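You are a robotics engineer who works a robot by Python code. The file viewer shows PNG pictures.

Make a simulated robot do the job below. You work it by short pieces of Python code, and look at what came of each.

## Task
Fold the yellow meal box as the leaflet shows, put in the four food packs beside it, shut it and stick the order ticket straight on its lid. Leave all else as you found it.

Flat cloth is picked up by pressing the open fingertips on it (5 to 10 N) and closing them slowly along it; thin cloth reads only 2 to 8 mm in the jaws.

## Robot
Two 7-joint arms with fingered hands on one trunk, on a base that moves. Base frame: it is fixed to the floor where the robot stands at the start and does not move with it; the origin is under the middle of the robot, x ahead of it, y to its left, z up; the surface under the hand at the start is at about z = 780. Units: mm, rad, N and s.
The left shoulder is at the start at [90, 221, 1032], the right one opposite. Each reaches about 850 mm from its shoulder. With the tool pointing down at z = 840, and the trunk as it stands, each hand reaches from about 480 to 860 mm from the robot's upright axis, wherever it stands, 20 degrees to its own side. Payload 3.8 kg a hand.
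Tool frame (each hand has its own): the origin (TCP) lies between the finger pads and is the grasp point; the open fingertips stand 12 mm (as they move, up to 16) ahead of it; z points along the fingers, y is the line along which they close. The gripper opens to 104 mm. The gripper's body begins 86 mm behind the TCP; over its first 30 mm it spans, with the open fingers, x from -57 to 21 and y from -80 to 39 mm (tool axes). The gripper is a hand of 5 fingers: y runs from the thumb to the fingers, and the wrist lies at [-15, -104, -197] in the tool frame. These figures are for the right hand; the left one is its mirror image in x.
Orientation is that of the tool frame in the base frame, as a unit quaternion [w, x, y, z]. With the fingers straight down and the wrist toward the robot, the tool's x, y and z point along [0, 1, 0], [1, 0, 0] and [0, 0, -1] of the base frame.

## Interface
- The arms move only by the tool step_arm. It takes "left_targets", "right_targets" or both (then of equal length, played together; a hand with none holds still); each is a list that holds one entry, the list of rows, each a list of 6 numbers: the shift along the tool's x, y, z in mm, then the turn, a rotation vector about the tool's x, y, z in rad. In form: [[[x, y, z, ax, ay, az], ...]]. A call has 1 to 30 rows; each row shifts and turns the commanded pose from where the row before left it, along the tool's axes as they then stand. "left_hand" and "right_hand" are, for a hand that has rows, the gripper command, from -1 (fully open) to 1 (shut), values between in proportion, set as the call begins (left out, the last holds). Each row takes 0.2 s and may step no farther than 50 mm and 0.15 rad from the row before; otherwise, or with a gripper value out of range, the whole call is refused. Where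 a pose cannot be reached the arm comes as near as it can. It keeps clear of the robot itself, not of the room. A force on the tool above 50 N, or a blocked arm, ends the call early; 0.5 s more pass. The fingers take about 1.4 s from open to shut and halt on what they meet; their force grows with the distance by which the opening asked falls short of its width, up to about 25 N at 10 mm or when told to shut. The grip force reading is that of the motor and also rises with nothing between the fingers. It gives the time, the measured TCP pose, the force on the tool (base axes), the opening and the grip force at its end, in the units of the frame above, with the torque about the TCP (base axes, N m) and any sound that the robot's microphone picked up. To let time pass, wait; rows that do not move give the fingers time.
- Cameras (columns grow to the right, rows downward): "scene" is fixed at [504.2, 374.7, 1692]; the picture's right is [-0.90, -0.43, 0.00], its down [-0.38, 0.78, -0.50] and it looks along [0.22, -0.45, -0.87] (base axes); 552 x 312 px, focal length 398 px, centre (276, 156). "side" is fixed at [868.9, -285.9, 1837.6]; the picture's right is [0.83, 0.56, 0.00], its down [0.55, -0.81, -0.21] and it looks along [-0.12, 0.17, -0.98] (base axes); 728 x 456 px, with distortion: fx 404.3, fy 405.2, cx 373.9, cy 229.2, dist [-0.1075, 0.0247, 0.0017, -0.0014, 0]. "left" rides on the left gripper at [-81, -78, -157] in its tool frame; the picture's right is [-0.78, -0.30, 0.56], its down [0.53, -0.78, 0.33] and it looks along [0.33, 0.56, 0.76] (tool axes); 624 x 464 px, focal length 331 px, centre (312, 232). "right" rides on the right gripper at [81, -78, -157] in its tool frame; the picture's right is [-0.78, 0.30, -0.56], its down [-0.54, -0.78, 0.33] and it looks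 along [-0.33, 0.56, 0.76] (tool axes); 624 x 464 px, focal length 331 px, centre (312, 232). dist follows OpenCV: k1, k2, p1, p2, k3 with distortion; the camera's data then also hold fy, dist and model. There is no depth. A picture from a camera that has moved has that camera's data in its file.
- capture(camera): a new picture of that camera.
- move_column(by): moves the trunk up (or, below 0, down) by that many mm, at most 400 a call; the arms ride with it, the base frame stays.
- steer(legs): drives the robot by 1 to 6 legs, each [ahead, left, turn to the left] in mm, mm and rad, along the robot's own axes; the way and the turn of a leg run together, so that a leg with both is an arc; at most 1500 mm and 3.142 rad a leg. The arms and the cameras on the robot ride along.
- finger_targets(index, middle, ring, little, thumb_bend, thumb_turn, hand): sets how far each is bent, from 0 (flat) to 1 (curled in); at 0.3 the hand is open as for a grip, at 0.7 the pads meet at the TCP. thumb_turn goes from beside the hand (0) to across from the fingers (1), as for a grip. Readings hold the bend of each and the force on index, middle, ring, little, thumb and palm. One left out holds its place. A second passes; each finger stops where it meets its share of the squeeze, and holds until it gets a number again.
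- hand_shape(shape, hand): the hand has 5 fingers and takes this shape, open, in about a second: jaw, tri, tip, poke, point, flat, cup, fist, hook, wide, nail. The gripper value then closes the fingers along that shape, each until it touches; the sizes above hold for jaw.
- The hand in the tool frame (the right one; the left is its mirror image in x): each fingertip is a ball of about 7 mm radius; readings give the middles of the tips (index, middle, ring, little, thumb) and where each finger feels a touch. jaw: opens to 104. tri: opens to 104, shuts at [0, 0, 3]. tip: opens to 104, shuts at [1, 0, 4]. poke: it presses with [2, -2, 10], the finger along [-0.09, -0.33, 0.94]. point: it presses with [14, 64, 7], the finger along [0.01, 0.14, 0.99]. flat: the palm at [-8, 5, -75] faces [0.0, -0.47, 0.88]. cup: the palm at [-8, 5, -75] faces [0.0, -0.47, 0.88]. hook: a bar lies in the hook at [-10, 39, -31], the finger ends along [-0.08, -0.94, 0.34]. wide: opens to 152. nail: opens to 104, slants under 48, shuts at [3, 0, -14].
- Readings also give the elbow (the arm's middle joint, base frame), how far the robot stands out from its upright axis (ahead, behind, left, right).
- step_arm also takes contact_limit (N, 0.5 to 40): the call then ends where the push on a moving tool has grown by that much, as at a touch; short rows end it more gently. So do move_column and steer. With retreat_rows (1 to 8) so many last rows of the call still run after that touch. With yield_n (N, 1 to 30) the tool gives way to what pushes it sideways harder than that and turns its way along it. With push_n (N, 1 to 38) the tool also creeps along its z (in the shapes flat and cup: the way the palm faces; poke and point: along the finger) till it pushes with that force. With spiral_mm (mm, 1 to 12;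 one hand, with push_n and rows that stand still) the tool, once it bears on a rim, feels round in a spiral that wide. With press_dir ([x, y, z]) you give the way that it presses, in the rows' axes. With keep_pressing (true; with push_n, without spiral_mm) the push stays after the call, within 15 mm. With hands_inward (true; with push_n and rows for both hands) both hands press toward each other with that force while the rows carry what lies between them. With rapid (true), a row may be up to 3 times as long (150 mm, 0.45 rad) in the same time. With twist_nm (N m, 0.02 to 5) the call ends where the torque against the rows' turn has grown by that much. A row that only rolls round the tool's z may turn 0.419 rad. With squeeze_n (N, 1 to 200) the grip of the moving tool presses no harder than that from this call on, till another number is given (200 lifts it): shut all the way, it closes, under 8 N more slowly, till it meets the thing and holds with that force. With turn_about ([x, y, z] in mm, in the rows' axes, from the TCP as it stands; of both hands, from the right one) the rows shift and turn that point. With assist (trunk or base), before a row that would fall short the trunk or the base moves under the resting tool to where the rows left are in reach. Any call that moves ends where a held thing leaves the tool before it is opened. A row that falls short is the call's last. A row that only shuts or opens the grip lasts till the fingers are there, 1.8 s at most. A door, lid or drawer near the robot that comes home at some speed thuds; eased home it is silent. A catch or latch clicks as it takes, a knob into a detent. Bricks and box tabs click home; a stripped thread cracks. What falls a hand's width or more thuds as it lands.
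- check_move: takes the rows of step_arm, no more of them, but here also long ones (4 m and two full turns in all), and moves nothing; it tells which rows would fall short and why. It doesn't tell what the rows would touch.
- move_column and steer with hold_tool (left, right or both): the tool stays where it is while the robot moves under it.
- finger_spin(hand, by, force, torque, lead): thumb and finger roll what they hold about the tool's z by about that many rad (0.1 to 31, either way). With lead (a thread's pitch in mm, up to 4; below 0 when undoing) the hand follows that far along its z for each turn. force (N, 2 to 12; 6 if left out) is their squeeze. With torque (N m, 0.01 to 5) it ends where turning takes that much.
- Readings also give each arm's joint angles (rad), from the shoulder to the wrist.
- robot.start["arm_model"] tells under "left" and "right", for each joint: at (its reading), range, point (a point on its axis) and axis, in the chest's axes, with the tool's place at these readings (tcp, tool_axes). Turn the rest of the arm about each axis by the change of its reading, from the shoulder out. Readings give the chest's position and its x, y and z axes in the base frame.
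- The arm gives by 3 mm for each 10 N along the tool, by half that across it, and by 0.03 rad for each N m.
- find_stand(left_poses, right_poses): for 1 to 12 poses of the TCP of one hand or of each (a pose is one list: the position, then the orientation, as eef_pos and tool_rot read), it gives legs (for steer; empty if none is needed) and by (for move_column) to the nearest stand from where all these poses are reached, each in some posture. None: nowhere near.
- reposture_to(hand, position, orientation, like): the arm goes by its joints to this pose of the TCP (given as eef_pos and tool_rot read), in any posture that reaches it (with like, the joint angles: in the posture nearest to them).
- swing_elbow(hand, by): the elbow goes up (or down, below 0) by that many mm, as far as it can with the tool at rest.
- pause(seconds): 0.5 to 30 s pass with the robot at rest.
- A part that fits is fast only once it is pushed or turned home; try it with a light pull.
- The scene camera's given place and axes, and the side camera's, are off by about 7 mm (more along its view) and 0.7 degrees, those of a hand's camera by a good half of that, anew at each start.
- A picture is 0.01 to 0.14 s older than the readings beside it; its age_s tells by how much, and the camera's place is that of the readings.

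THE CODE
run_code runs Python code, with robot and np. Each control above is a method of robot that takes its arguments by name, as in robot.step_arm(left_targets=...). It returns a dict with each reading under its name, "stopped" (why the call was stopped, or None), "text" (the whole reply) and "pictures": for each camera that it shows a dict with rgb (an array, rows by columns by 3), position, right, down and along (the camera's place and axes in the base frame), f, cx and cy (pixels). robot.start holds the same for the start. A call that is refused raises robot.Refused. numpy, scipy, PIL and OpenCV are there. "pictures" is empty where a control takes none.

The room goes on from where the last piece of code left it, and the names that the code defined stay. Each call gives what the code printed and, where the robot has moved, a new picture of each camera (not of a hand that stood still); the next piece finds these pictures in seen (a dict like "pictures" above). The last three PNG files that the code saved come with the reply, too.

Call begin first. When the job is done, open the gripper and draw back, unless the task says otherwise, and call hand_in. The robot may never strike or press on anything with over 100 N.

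Request:
begin()

```text
The code runs in /workdir/runs/start0.
time: 0.0
left_eef_pos: [546.5, 170.7, 1004.9]
left_tool_rot: [0.0, 0.708, 0.707, 0.0]
left_contact_force: [0.7, -0.1, 0.4]
left_moment: [0.01, 0.03, -0.04]
left_width: 103.8
left_grasp_force: 0.0
left_shape: jaw
left_bend: [0.3, 0.3, 0.3, 0.3, 0.3, 0.97]
left_finger forces: [0.0, 0.0, 0.1, 0.0, 0.0, 0.0]
left_fingertips: [[-6.2, 57.6, 2.6], [10.9, 58.9, 3.9], [27.4, 59.6, -0.1], [43.2, 57.3, -18.8], [-0.3, -59.5, 2.1]]
left_joint angles: [1.473, 0.634, -0.562, 1.977, 0.892, -2.011, 0.768]
left_elbow: [325.3, 382.6, 963.7]
right_eef_pos: [447.1, -237.9, 1076.5]
right_tool_rot: [0.0, 0.707, 0.707, 0.0]
right_contact_force: [-0.7, 0.1, 0.2]
right_moment: [0.01, -0.01, -0.05]
right_width: 103.6
right_grasp_force: 0.0
right_shape: jaw
right_bend: [0.3, 0.3, 0.3, 0.3, 0.3, 0.97]
right_finger forces: [0.0, 0.0, 0.0, 0.1, 0.1, 0.0]
right_fingertips: [[6.0, 58.6, 2.7], [-11.0, 59.4, 3.9], [-28.3, 59.4, 0.5], [-43.5, 57.4, -19.2], [-0.2, -59.3, 2.4]]
right_joint angles: [1.735, 1.044, -0.571, 2.143, 1.414, -2.011, 0.878]
right_elbow: [251.5, -463.6, 1034.3]
trunk travel left (down, up): [-125.0, 331.0]
robot x, y, heading: [2.1, 0.4, -0.003]
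stands out: [621.0, 316.0, 459.0, 545.0]
chest position: [52.8, 0.4, 1043.2]
chest axes: [[0.9593, 0.0, -0.2826], [0.0, 1.0, 0.0], [0.2826, 0.0, 0.9593]]
at 0 s; pictures: scene, right, left, side
```

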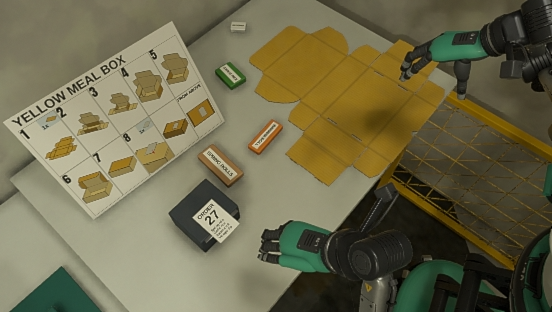

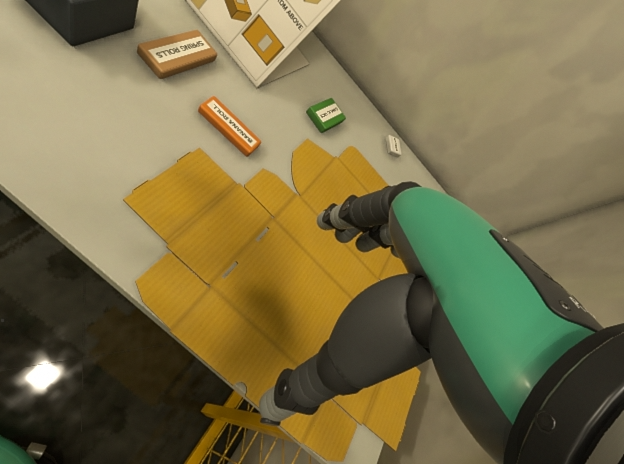

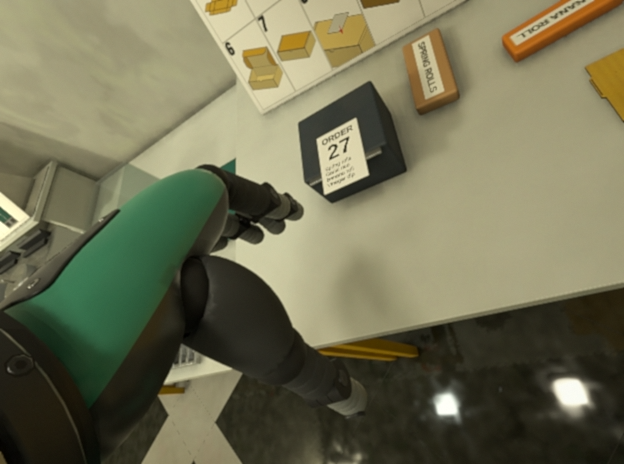

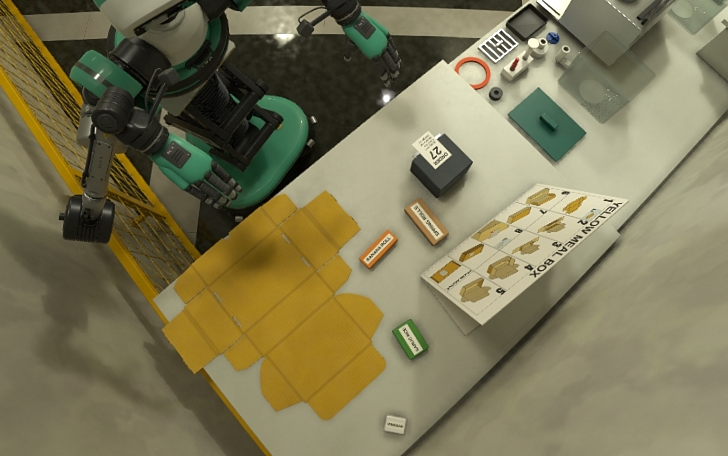

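```python
from PIL import Image
import cv2, os
print(robot.start.keys())
P=robot.start['pictures']
for k,v in P.items():
    print(k,{a:(b if a!='rgb' else b.shape) for a,b in v.items()})
def save(img,name,box=None,s=3):
    if isinstance(img,dict): img=img['rgb']
    im=Image.fromarray(np.asarray(img).astype(np.uint8))
    if box: im=im.crop(box)
    im=im.resize((int(im.width*s),int(im.height*s)),Image.LANCZOS)
    im.save(name)
save(P['scene'],'a.png',(0,10,240,230),5)
save(P['side'],'b.png',(140,170,440,440),4)
print(robot.start['arm_model'])
print(os.getcwd())
```

```text
dict_keys(['stopped', 'text', 'time', 'left_eef_pos', 'left_tool_rot', 'left_contact_force', 'left_moment', 'left_width', 'left_grasp_force', 'left_shape', 'left_bend', 'left_finger forces', 'left_fingertips', 'left_joint angles', 'left_elbow', 'right_eef_pos', 'right_tool_rot', 'right_contact_force', 'right_moment', 'right_width', 'right_grasp_force', 'right_shape', 'right_bend', 'right_finger forces', 'right_fingertips', 'right_joint angles', 'right_elbow', 'trunk travel left (down, up)', 'robot x, y, heading', 'stands out', 'chest position', 'chest axes', 'pictures', 'arm_model'])
scene {'position': array([ 504.2,  374.7, 1692. ]), 'right': array([-0.9008, -0.4342,  0.    ]), 'down': array([-0.3761,  0.7803, -0.4996]), 'along': array([ 0.217 , -0.4501, -0.8662]), 'f': 397.6, 'cx': 276.0, 'cy': 156.0, 'age_s': 0.014, 'rgb': (312, 552, 3)}
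right {'position': array([ 369.9, -158.7, 1233.8]), 'right': array([ 0.2967, -0.7759,  0.5567]), 'down': array([-0.7777, -0.5346, -0.3308]), 'along': array([ 0.5542, -0.3348, -0.7621]), 'f': 331.4, 'cx': 312.0, 'cy': 232.0, 'age_s': 0.019, 'rgb': (464, 624, 3)}
left {'position': array([ 468.2,   91.1, 1162.2]), 'right': array([-0.2955, -0.7761, -0.5571]), 'down': array([-0.7775,  0.5342, -0.3318]), 'along': array([ 0.5552,  0.3351, -0.7612]), 'f': 331.4, 'cx': 312.0, 'cy': 232.0, 'age_s': 0.025, 'rgb': (464, 624, 3)}
side {'position': array([ 868.9, -285.9, 1837.6]), 'right': array([0.8284, 0.5601, 0.    ]), 'down': array([ 0.548 , -0.8105, -0.2066]), 'along': array([-0.1157,  0.1711, -0.9784]), 'f': 404.3, 'cx': 373.9, 'cy': 229.2, 'fy': 405.2, 'dist': array([-0.1075,  0.0247,  0.0017, -0.0014,  0.    ]), 'model': 'radial', 'age_s': 0.047, 'rgb': (456, 728, 3)}
{'left': {'at': [1.47271, 0.63425, -0.56165, 1.97798, 0.89134, -2.0101, 0.76777], 'range': [[-1.15192, 2.96706], [-0.40143, 2.56563], [-2.56563, 2.56563], [0.03491, 2.51327], [-2.86234, 2.86234], [-2.00713, 2.00713], [-3.00197, 3.00197]], 'point': [[39.6, 152.1, 0.2], [39.6, 221.1, 0.2], [109.8, 273.0, -6.7], [285.4, 381.5, 1.2], [316.8, 326.6, 90.1], [327.2, 186.4, 263.2], [371.4, 186.4, 230.4]], 'axis': [[0.0, -1.0, 0.0], [0.0977, 0.0, 0.9952], [-0.8017, -0.5926, 0.0787], [0.4471, -0.6818, -0.5789], [-0.0467, 0.6286, -0.7764], [-0.4139, -0.7195, -0.5576], [-0.8029, 0.0, 0.5961]], 'slides': [False, False, False, False, False, False, False], 'tcp': [483.1, 171.4, 103.5], 'tool_axes': [[-0.0001, 1.0, 0.0], [0.9593, 0.0001, 0.2825], [0.2825, 0.0, -0.9593]]}, 'right': {'at': [1.73451, 1.04371, -0.57107, 2.14309, 1.41354, -2.0101, 0.87808], 'range': [[-1.15192, 2.96706], [-0.40143, 2.56563], [-2.56563, 2.56563], [0.03491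, 2.51327], [-2.86234, 2.86234], [-2.00713, 2.00713], [-3.00197, 3.00197]], 'point': [[39.6, -152.1, 0.2], [39.6, -221.1, 0.2], [83.1, -296.8, 7.4], [194.1, -465.4, 51.0], [212.0, -409.4, 142.8], [212.7, -254.0, 302.8], [256.8, -254.0, 270.0]], 'axis': [[0.0, -1.0, 0.0], [0.1634, 0.0, -0.9866], [0.4963, -0.8643, 0.0822], [-0.8056, -0.4232, 0.4146], [0.0032, 0.6967, 0.7174], [0.459, -0.6384, 0.6179], [0.8028, 0.0, -0.5963]], 'slides': [False, False, False, False, False, False, False], 'tcp': [368.5, -239.1, 143.1], 'tool_axes': [[-0.0002, 1.0, -0.0003], [0.9593, 0.0002, 0.2823], [0.2823, -0.0002, -0.9593]]}}
/workdir/runs/start0
at 0 s; pictures: a.png, b.png
```

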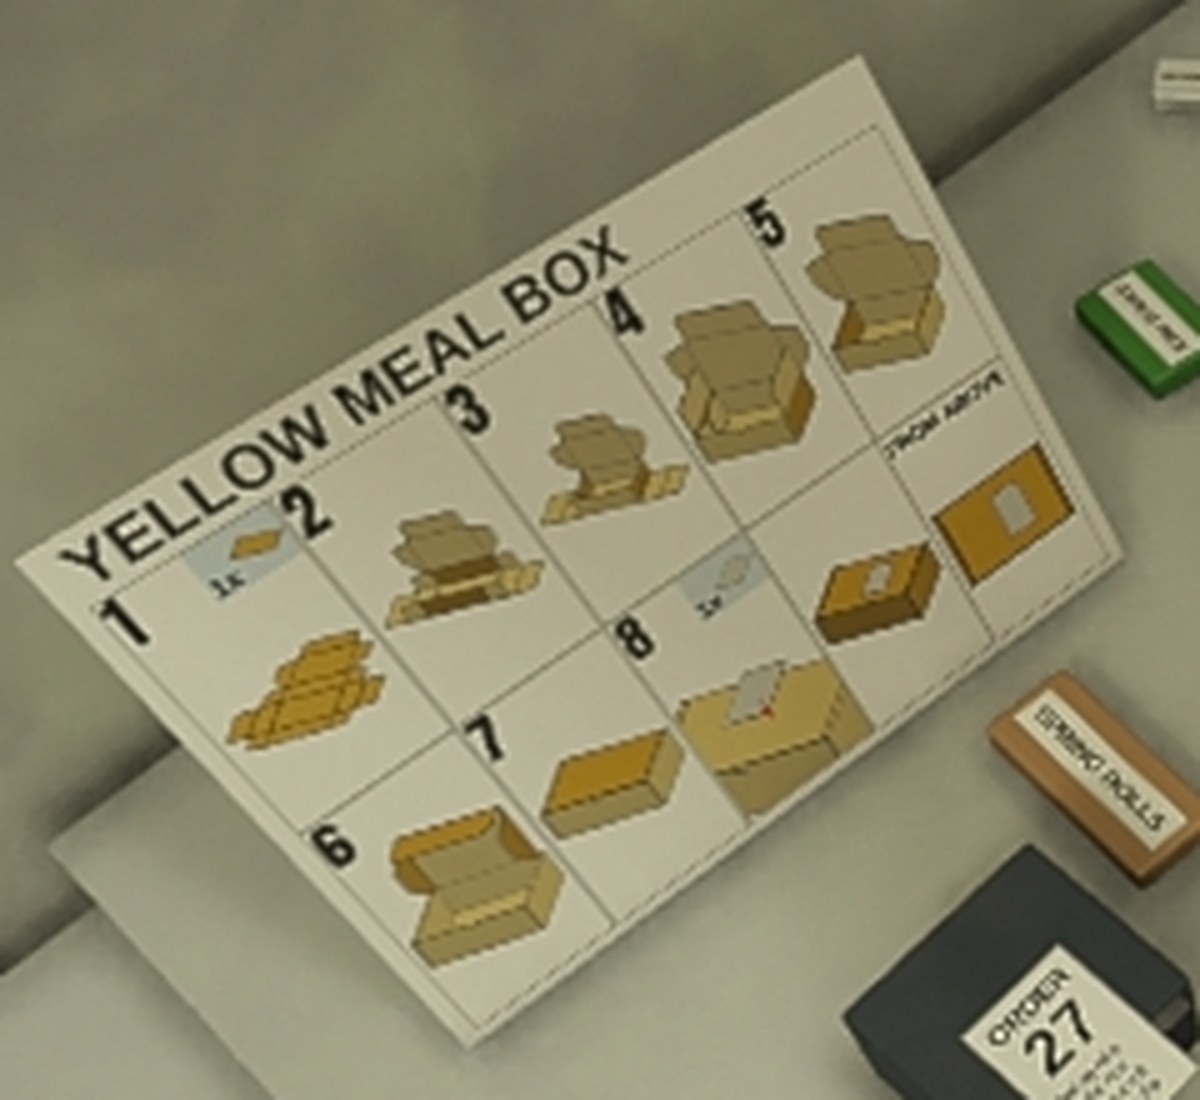

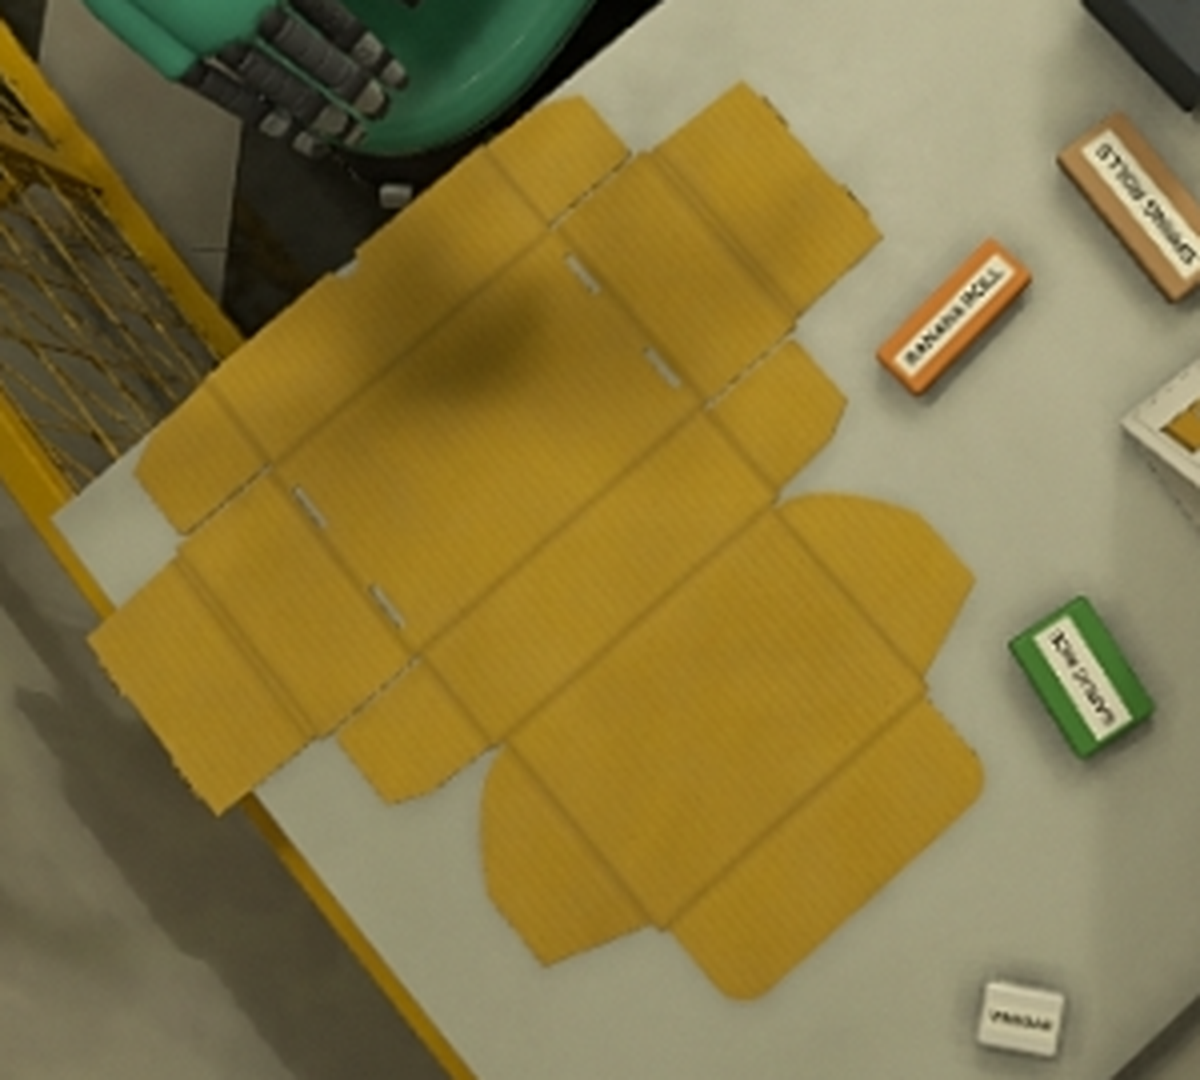

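```python
from scipy.spatial.transform import Rotation as Rot
from PIL import ImageDraw
def proj(c,pts):
    pts=np.asarray(pts,float); d=pts-c['position']
    x=d@c['right']; y=d@c['down']; z=d@c['along']
    x=x/z; y=y/z
    if 'dist' in c:
        k1,k2,p1,p2,k3=c['dist']; r2=x*x+y*y
        rad=1+k1*r2+k2*r2*r2+k3*r2**3
        x,y=x*rad+2*p1*x*y+p2*(r2+2*x*x), y*rad+p1*(r2+2*y*y)+2*p2*x*y
    u=c['f']*x+c['cx']; v=c.get('fy',c['f'])*y+c['cy']
    u=np.where(z>1,u,-1e4)
    return np.stack([u,v],-1)
def ray(c,u,v):
    x=(u-c['cx'])/c['f']; y=(v-c['cy'])/c.get('fy',c['f'])
    if 'dist' in c:
        K=np.array([[c['f'],0,c['cx']],[0,c['fy'],c['cy']],[0,0,1]])
        x,y=cv2.undistortPointsIter(np.array([[[u,v]]],float),K,np.array(c['dist']),None,None,(3,50,1e-9))[0,0]
    d=c['right']*x+c['down']*y+c['along']
    return d/np.linalg.norm(d)
def bp(c,u,v,z=780):
    d=ray(c,u,v); t=(z-c['position'][2])/d[2]
    return c['position']+t*d
def tri(obs):
    A=np.zeros((3,3)); b=np.zeros(3)
    for c,u,v in obs:
        d=ray(c,u,v); M=np.eye(3)-np.outer(d,d); A+=M; b+=M@c['position']
    p=np.linalg.solve(A,b)
    return p,[np.round(proj(c,p)-[u,v],1) for c,u,v in obs]
def ortho(c,name,xr=(400,1150),yr=(-600,350),z=780,s=1.2,grid=50,marks=()):
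    # up = +x, left = +y
    H=int((xr[1]-xr[0])*s); W=int((yr[1]-yr[0])*s)
    X=xr[1]-(np.arange(H)+.5)/s; Y=yr[1]-(np.arange(W)+.5)/s
    pts=np.stack(np.broadcast_arrays(X[:,None],Y[None,:],np.full((1,1),float(z))),-1)
    uv=(proj(c,pts)-0.5).astype(np.float32)
    im=cv2.remap(np.asarray(c['rgb']).astype(np.uint8),uv[...,0],uv[...,1],cv2.INTER_CUBIC)
    im=Image.fromarray(im); d=ImageDraw.Draw(im,'RGBA')
    if grid:
        for x in range(int(np.ceil(xr[0]/grid))*grid,int(xr[1]),grid):
            d.line([(0,(xr[1]-x)*s),(W,(xr[1]-x)*s)],fill=(0,255,255,70)); d.text((2,(xr[1]-x)*s),str(x),fill=(255,0,0))
        for y in range(int(np.ceil(yr[0]/grid))*grid,int(yr[1]),grid):
            d.line([((yr[1]-y)*s,0),((yr[1]-y)*s,H)],fill=(0,255,255,70)); d.text(((yr[1]-y)*s+2,2),str(y),fill=(255,0,0))
    for m in marks:
        u,v=(yr[1]-m[1])*s,(xr[1]-m[0])*s; d.ellipse([u-3,v-3,u+3,v+3],outline=(255,0,0))
    if name: im.save(name)
    return im
ortho(P['side'],'a.png',xr=(380,1200),yr=(-600,450));ortho(P['scene'],'b.png',xr=(380,1200),yr=(-600,450));ortho(P['right'],'c.png',xr=(380,1200),yr=(-600,450))
```

```text
at 0 s; pictures: a.png, b.png, c.png
```

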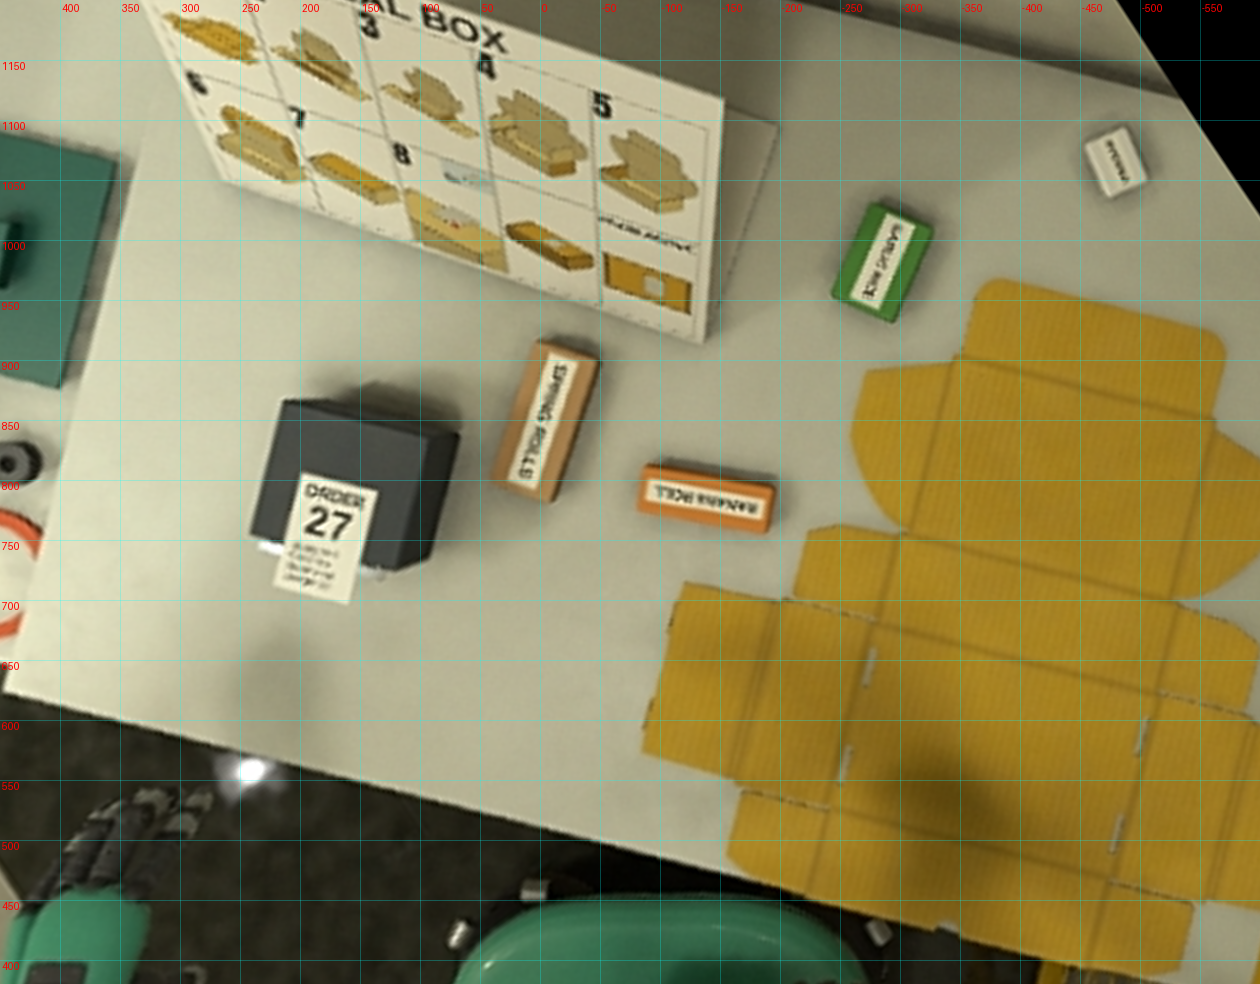

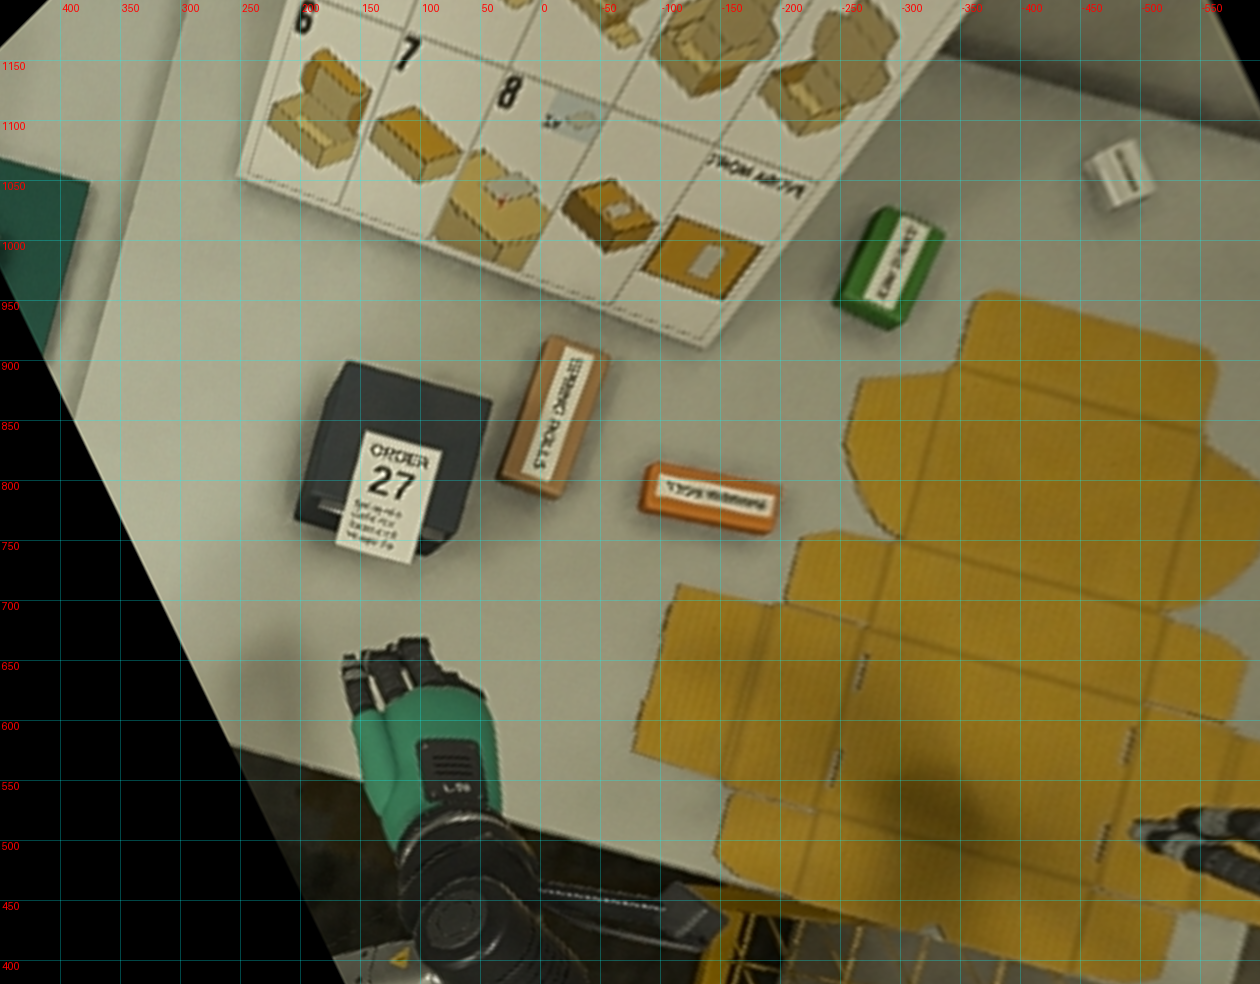

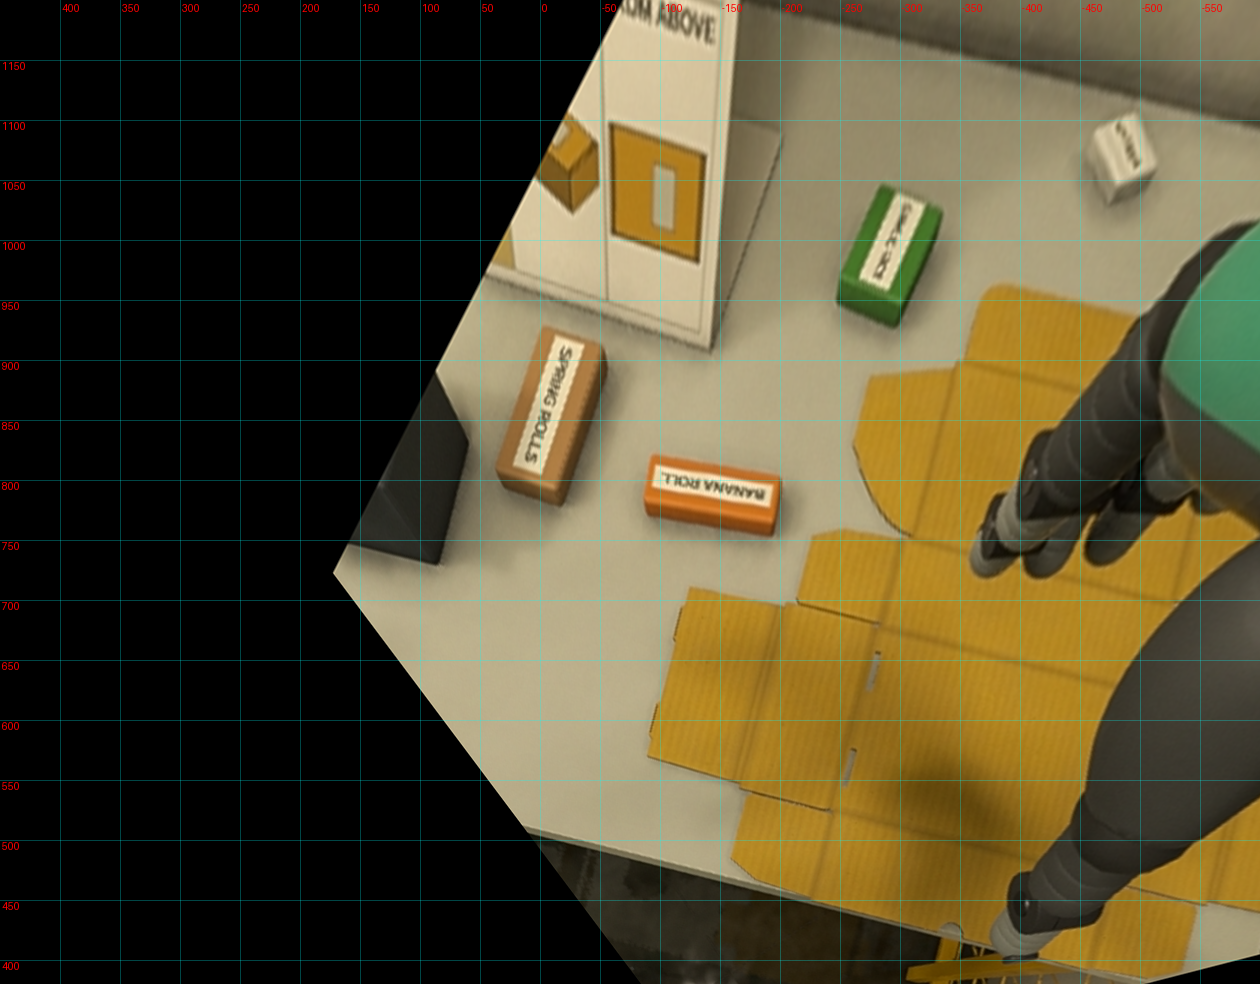

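```python
ortho(P['side'],'a.png',xr=(300,1150),yr=(-800,-50),s=1.5);
ortho(P['side'],'b.png',xr=(-700,1500),yr=(-1300,1200),z=0,s=0.5,grid=100);
save(P['side'],'c.png',s=2)
```

```text
at 0 s; pictures: a.png, b.png, c.png
```

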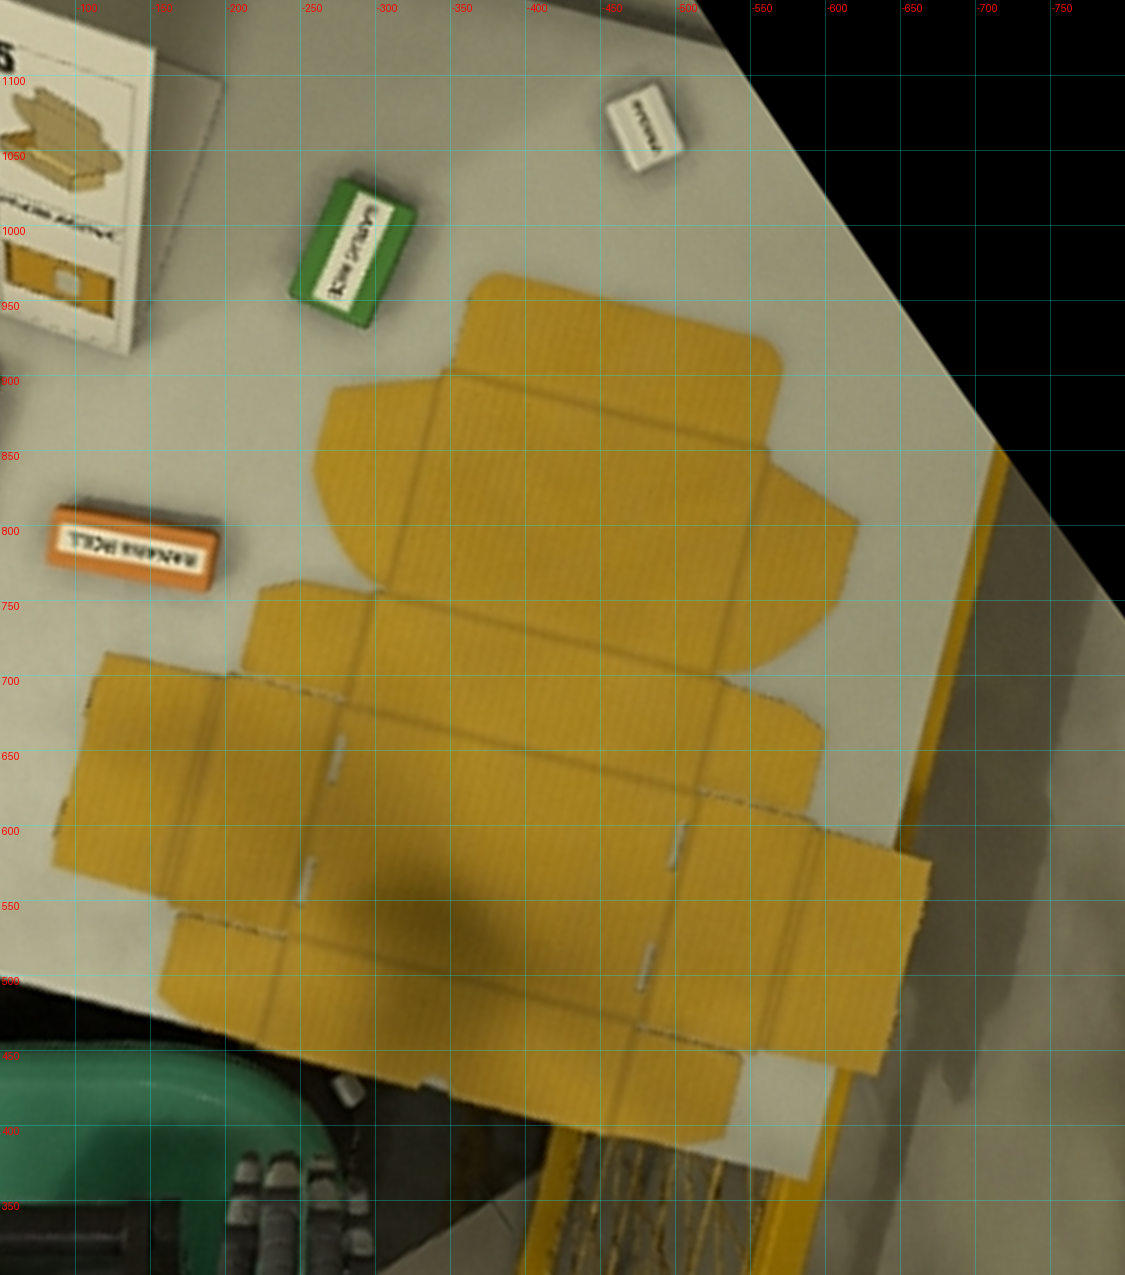

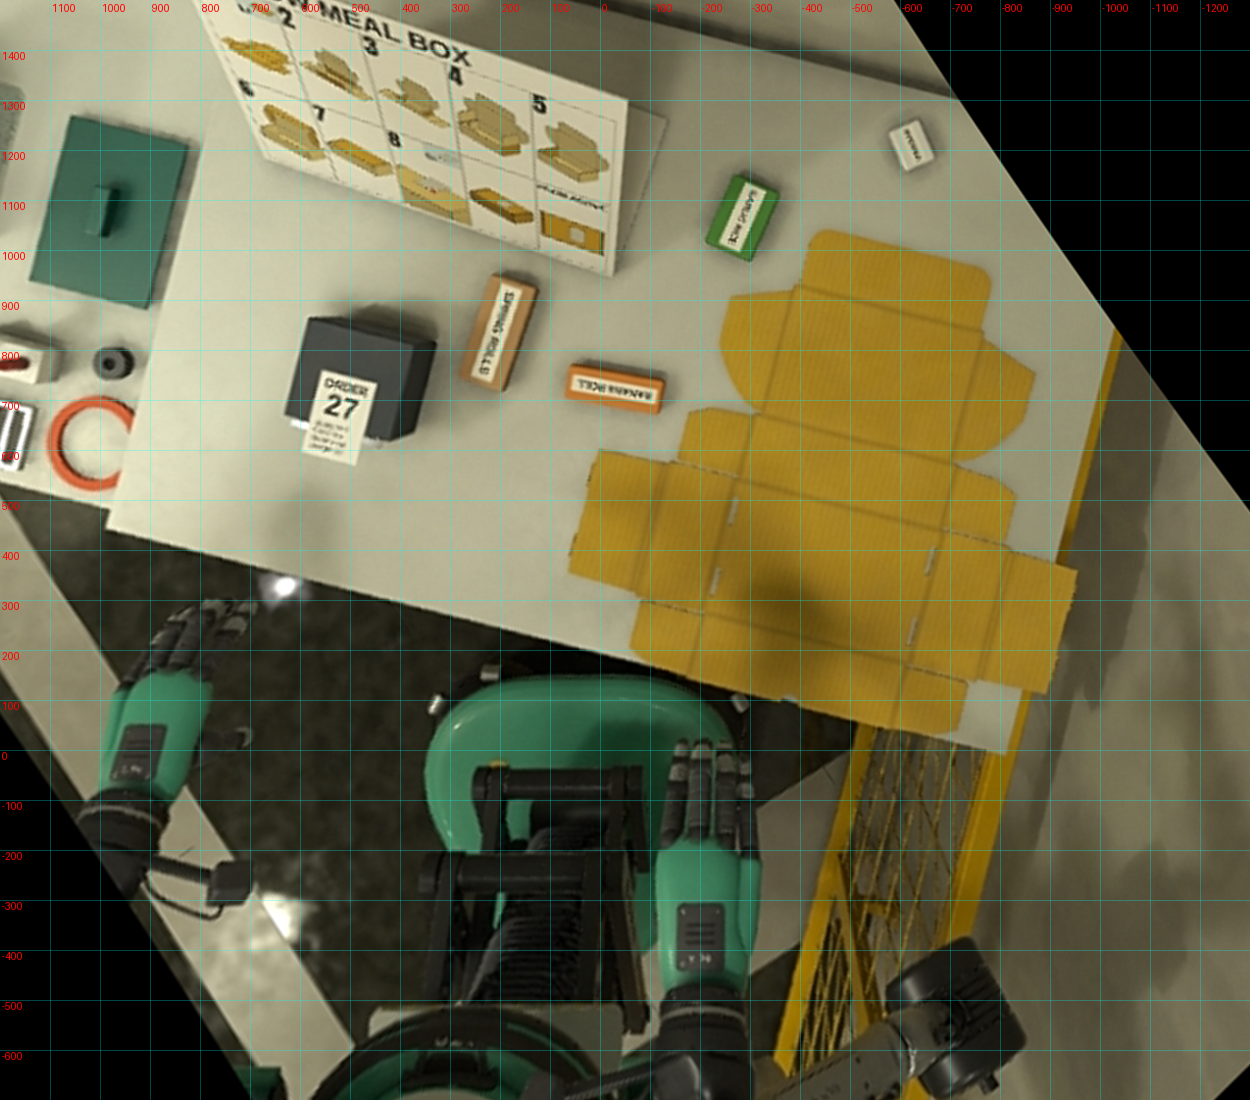

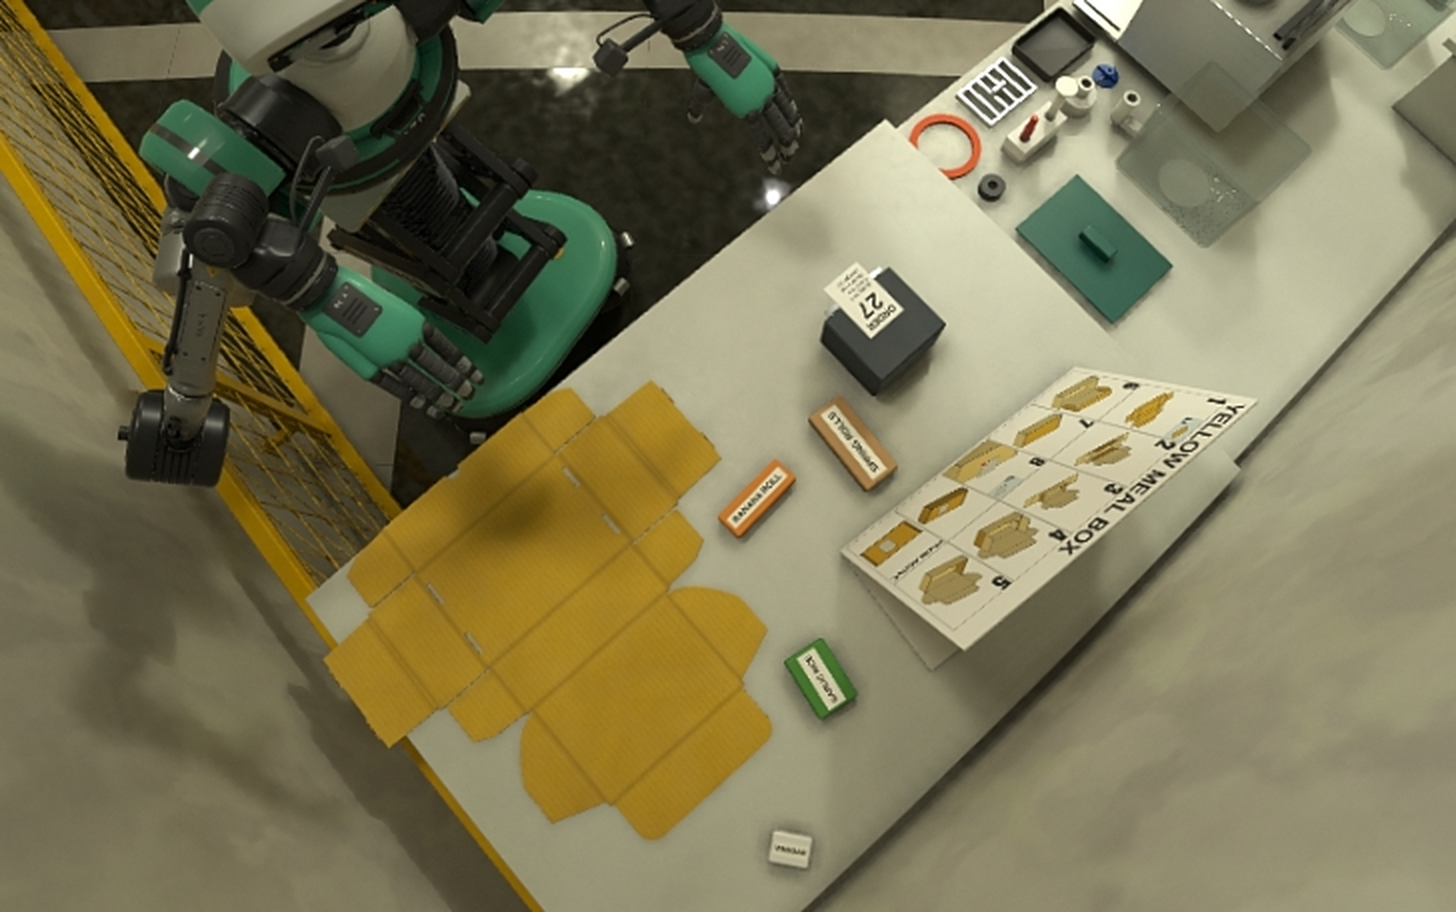

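```python
import time
np.set_printoptions(precision=2,suppress=True,linewidth=160)
S=dict(robot.start)
def q2R(q): return Rot.from_quat([q[1],q[2],q[3],q[0]]).as_matrix()
def R2q(R):
    q=Rot.from_matrix(R).as_quat(); return [float(q[3]),float(q[0]),float(q[1]),float(q[2])]
def pose(h): return np.array(S[h+'_eef_pos'],float),q2R(S[h+'_tool_rot'])
def upd(r):
    for k,v in r.items():
        if k!='pictures': S[k]=v
    return r
def mkrows(p0,R0,wps,step=25,astep=0.1,n=None):
    rows=[]
    for i,(p1,R1) in enumerate(wps):
        p1=np.asarray(p1,float)
        rv=Rot.from_matrix(R0.T@R1).as_rotvec()
        m=max(1,int(np.ceil(np.linalg.norm(p1-p0)/step-1e-6)),int(np.ceil(np.linalg.norm(rv)/astep-1e-6))) if n is None else n[i]
        dR=Rot.from_rotvec(rv/m).as_matrix(); Rc=R0
        for k in range(m):
            rows.append([float(a) for a in np.r_[Rc.T@(p1-p0)/m,rv/m]]); Rc=Rc@dR
        p0,R0=p1,R1
    return rows
TH=np.radians(-14.0)
RT=Rot.from_rotvec([0,0,TH]).as_matrix()
def T2B(p): return RT@np.asarray(p,float)
def B2T(p): return RT.T@np.asarray(p,float)
RD=np.array([[0,1,0],[1,0,0],[0,0,-1.]]).T
def rx(a): return Rot.from_rotvec([np.radians(a),0,0]).as_matrix()
def ry(a): return Rot.from_rotvec([0,np.radians(a),0]).as_matrix()
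def rz(a): return Rot.from_rotvec([0,0,np.radians(a)]).as_matrix()
for nm,c,uv in [('corner',P['right'],(545,218)),('corner',P['right'],(620,201))]:
    d=RT.T@ray(c,*uv); o=B2T(c['position']); 
    for u in (1220,1260,1300): print(u,o+d*(u-o[0])/d[0])
print(robot.check_move.__doc__)
R1=rz(-14)@ry(-40)@RD
p,R=pose('left')
r=robot.check_move(left_targets=[mkrows(p,R,[([760,120,1060],R1)],step=200,astep=0.5)]);print(r)
```

```text
1220 [1220.   -601.83  934.19]
1260 [1260.   -627.96  919.63]
1300 [1300.   -654.09  905.06]
1220 [1220.   -621.41 1076.67]
1260 [1260.   -648.48 1069.03]
1300 [1300.   -675.56 1061.39]
None
{'stopped': None, 'text': 'every row is in reach\nleft fingertips at the last pose, as now bent (base frame): [[802.0, 104.0, 1096.0], [807.0, 120.0, 1096.0], [810.0, 137.0, 1100.0], [799.0, 155.0, 1112.0], [716.0, 132.0, 1022.0]]', 'every row is in reach': '', 'left fingertips at the last pose, as now bent (base frame)': [[802.0, 104.0, 1096.0], [807.0, 120.0, 1096.0], [810.0, 137.0, 1100.0], [799.0, 155.0, 1112.0], [716.0, 132.0, 1022.0]], 'pictures': {}}
at 0 s; pictures: scene, side
```

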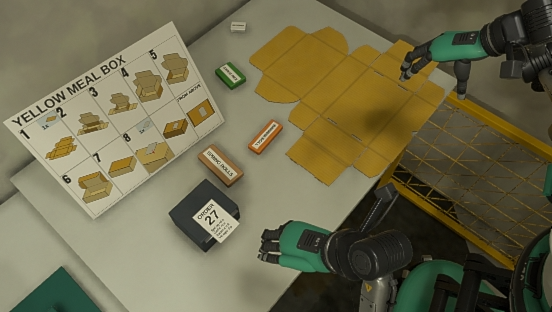

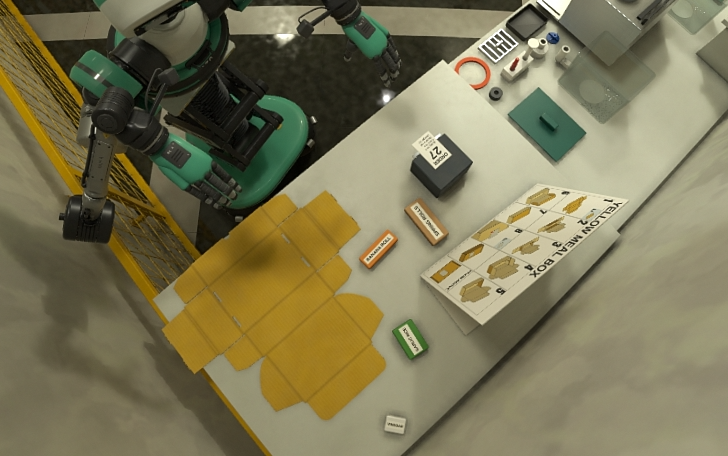

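```python
CMD={h:pose(h) for h in ('left','right')}
def brief(r,hs=('left','right')):
    for h in hs:
        if h+'_eef_pos' in r:
            print(f"{h[0].upper()} T{B2T(r[h+'_eef_pos'])} F{B2T(r[h+'_contact_force'])} w{r[h+'_width']} ff{r[h+'_finger forces']} err{B2T(np.array(r[h+'_eef_pos'])-CMD[h][0])} aerr{np.degrees(Rot.from_matrix(q2R(r[h+'_tool_rot'])@CMD[h][1].T).magnitude()):.1f} elbT{B2T(r[h+'_elbow'])}")
    ex={k:v for k,v in r.items() if k not in robot.start and k not in('pictures',)}
    if r.get('stopped') or ex: print('  STOP:',r.get('stopped'),ex)
def play(rows,quiet=False,grip=None,**kw):
    # rows: dict hand->rows
    n=len(next(iter(rows.values()))); r=None
    for i in range(0,n,30):
        a={h+'_targets':[rw[i:i+30]] for h,rw in rows.items()}
        if grip:
            for h,g in grip.items(): a[h+'_hand']=g
        r=upd(robot.step_arm(**a,**kw))
        if r['stopped']:
            for h in rows: CMD[h]=pose(h)
            break
        for h,rw in rows.items():
            p,R=CMD[h]
            for w in rw[i:i+30]:
                p=p+R@np.array(w[:3]); R=R@Rot.from_rotvec(w[3:]).as_matrix()
            CMD[h]=(p,R)
    if not quiet or r['stopped']: brief(r,rows.keys())
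    return r
def sync(*hs):
    for h in hs or ('left','right'): CMD[h]=pose(h)
def goB(h,wps,step=25,astep=0.1,g=None,**kw):
    return play({h:mkrows(*CMD[h],wps,step,astep)},grip=None if g is None else {h:g},**kw)
CAML=dict(pos=np.array([-81,-78,-157.]),right=np.array([-0.78,-0.30,0.56]),down=np.array([0.53,-0.78,0.33]),along=np.array([0.33,0.56,0.76]))
def camat(h,p,R):
    m=np.array([1 if h=='left' else -1,1,1])
    return dict(position=p+R@(CAML['pos']*m),right=R@(CAML['right']*m*(1 if h=='left' else -1)),down=R@(CAML['down']*m),along=R@(CAML['along']*m),f=331.4,cx=312,cy=232)
tl=tri([(P['scene'],3,122),(P['side'],628.5,199)]); tr=tri([(P['scene'],172,21),(P['side'],481,326)]);print(tl,tr)
LF=np.array([tl[0],tr[0],[912,-138,780],[1050,255,780]])
for yaw,pit,pp in [(-14,-40,[760,120,1060]),(-14,-20,[780,200,1020]),(0,-20,[800,180,1000])]:
    R1=rz(yaw)@ry(pit)@RD
    print(proj(camat('left',np.array(pp),R1),LF).round().tolist())
```

```text
(array([1183.05,  205.58, 1051.39]), [array([-1.9, -0.3]), array([-1.6,  0.3])]) (array([1052.69, -189.79, 1037.29]), [array([-1.3, -0.2]), array([-1.5, -0. ])])
[[265.0, 226.0], [490.0, 77.0], [639.0, 277.0], [343.0, 387.0]]
[[226.0, 121.0], [498.0, -103.0], [628.0, 133.0], [334.0, 281.0]]
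[[252.0, 78.0], [639.0, -225.0], [747.0, 143.0], [349.0, 261.0]]
at 0 s; pictures: none, as the robot has not moved
```

```python
R1=rz(-14)@ry(-38)@RD
r=goB('left',[([720,110,1050],R1)],step=40)
def rect(c,name,corners=LF,W=1260,H=960):
    a,b,cc,d=corners
    s=(np.arange(W)+.5)/W*1.06-.03; t=(np.arange(H)+.5)/H*1.06-.03
    pts=(a[None,None]*(1-s)[None,:,None]+b[None,None]*s[None,:,None])*(1-t)[:,None,None]+(d[None,None]*(1-s)[None,:,None]+cc[None,None]*s[None,:,None])*t[:,None,None]
    uv=(proj(c,pts)-.5).astype(np.float32)
    Image.fromarray(cv2.remap(c['rgb'].astype(np.uint8),uv[...,0],uv[...,1],cv2.INTER_CUBIC)).save(name)
rect(r['pictures']['left'],'a.png')
print(r['text'])
```

```text
L T[ 669.41  281.82 1051.2 ] F[-0.9  -0.12 -0.1 ] w103.8 ff[0.0, 0.1, 0.1, 0.1, 0.0, 0.1] err[-2.59  0.9   1.2 ] aerr0.1 elbT[236.28 429.62 942.9 ]
  STOP: None {"left joints allow a turn about the tool's z of": [2.094, -2.618]}
Traceback (most recent call last):
  File "code6", line 10, in <module>
    rect(r['pictures']['left'],'a.png')
         ~~~~~~~~~~~~~^^^^^^^^
KeyError: 'left'
at 2 s; pictures: scene, left, side
```

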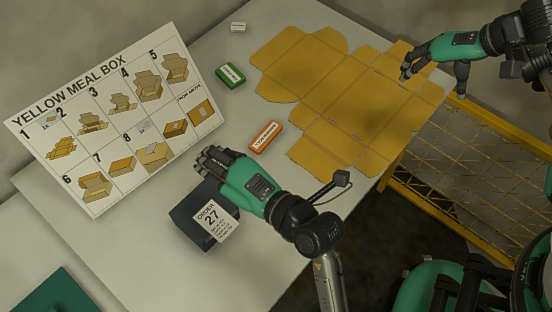

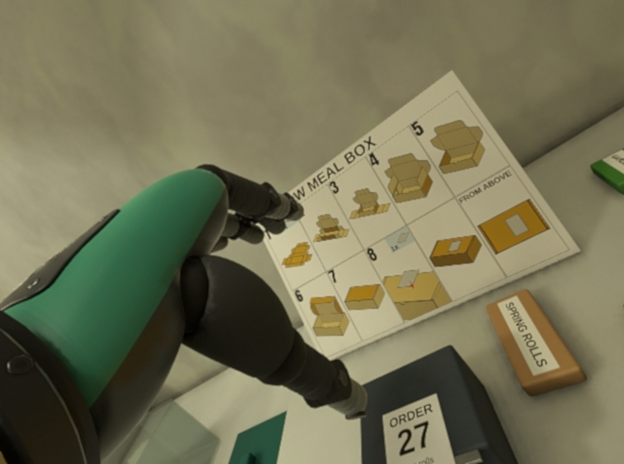

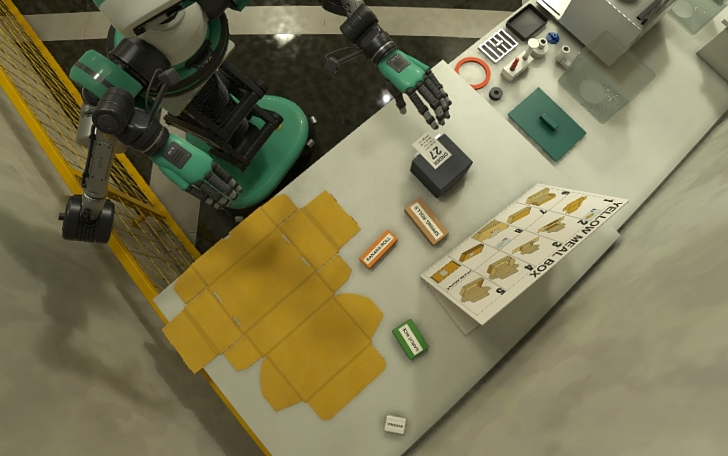

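```python
def cap(n): return robot.capture(camera=n)['pictures'][n]
def brief(r,hs=('left','right')):
    for h in hs:
        if h+'_eef_pos' in r:
            print(f"{h[0].upper()} T{B2T(r[h+'_eef_pos']).round(1)} F{B2T(r[h+'_contact_force']).round(1)} w{r[h+'_width']} ff{r[h+'_finger forces']} err{B2T(np.array(r[h+'_eef_pos'])-CMD[h][0]).round(1)} aerr{np.degrees(Rot.from_matrix(q2R(r[h+'_tool_rot'])@CMD[h][1].T).magnitude()):.1f} elbT{B2T(r[h+'_elbow']).round()}")
    ex={k:v for k,v in r.items() if k not in robot.start and 'joints allow' not in k}
    if r.get('stopped') or ex: print('  STOP:',r.get('stopped'),ex)
R1=rz(-14)@ry(-32)@RD
r=goB('left',[([860,150,1010],R1)],step=30)
c=cap('left'); rect(c,'a.png')
print(r['text'])
```

```text
L T[ 796.   354.4 1009.5] F[-0.3 -0.6 -0.3] w103.8 ff[0.0, 0.0, 0.0, 0.1, 0.0, 0.0] err[-2.2  0.8 -0.5] aerr0.2 elbT[ 296.  361. 1005.]
time: 3.9
left_eef_pos: [858.1, 151.3, 1009.5]
left_tool_rot: [0.217, 0.758, 0.592, 0.168]
left_contact_force: [-0.4, -0.5, -0.3]
left_moment: [-0.01, 0.03, 0.04]
left_width: 103.8
left_grasp_force: 0.1
left_shape: jaw
left_bend: [0.3, 0.3, 0.3, 0.3, 0.3, 0.97]
left_finger forces: [0.0, 0.0, 0.0, 0.1, 0.0, 0.0]
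left_fingertips: [[-6.2, 57.6, 2.6], [10.9, 58.9, 3.9], [27.4, 59.6, -0.1], [43.2, 57.3, -18.8], [-0.3, -59.5, 2.1]]
left_joint angles: [1.674, 0.276, -0.691, 0.829, 0.75, -0.801, 0.072]
left_elbow: [374.4, 278.6, 1005.1]
right_eef_pos: [447.1, -237.8, 1076.3]
right_tool_rot: [0.0, 0.707, 0.707, 0.0]
right_contact_force: [-1.5, 0.7, -0.1]
right_moment: [0.03, 0.02, 0.03]
right_width: 103.6
right_grasp_force: 0.1
right_shape: jaw
right_bend: [0.3, 0.3, 0.3, 0.3, 0.3, 0.97]
right_finger forces: [0.0, 0.1, 0.0, 0.1, 0.0, 0.0]
right_fingertips: [[6.0, 58.6, 2.7], [-11.0, 59.4, 3.9], [-28.3, 59.4, 0.5], [-43.5, 57.4, -19.2], [-0.2, -59.3, 2.4]]
right_joint angles: [1.73, 1.045, -0.572, 2.145, 1.412, -2.005, 0.878]
right_elbow: [251.1, -467.7, 1036.4]
left joints allow a turn about the tool's z of: [0.349, -1.047]
trunk travel left (down, up): [-125.0, 331.0]
robot x, y, heading: [2.1, 0.4, -0.003]
stands out: [924.0, 316.0, 357.0, 545.0]
chest position: [51.9, 0.1, 1043.0]
chest axes: [[0.9597, 0.0, -0.281], [0.0, 1.0, -0.0001], [0.281, 0.0001, 0.9597]]
at 4 s; pictures: scene, left, side, a.png
```

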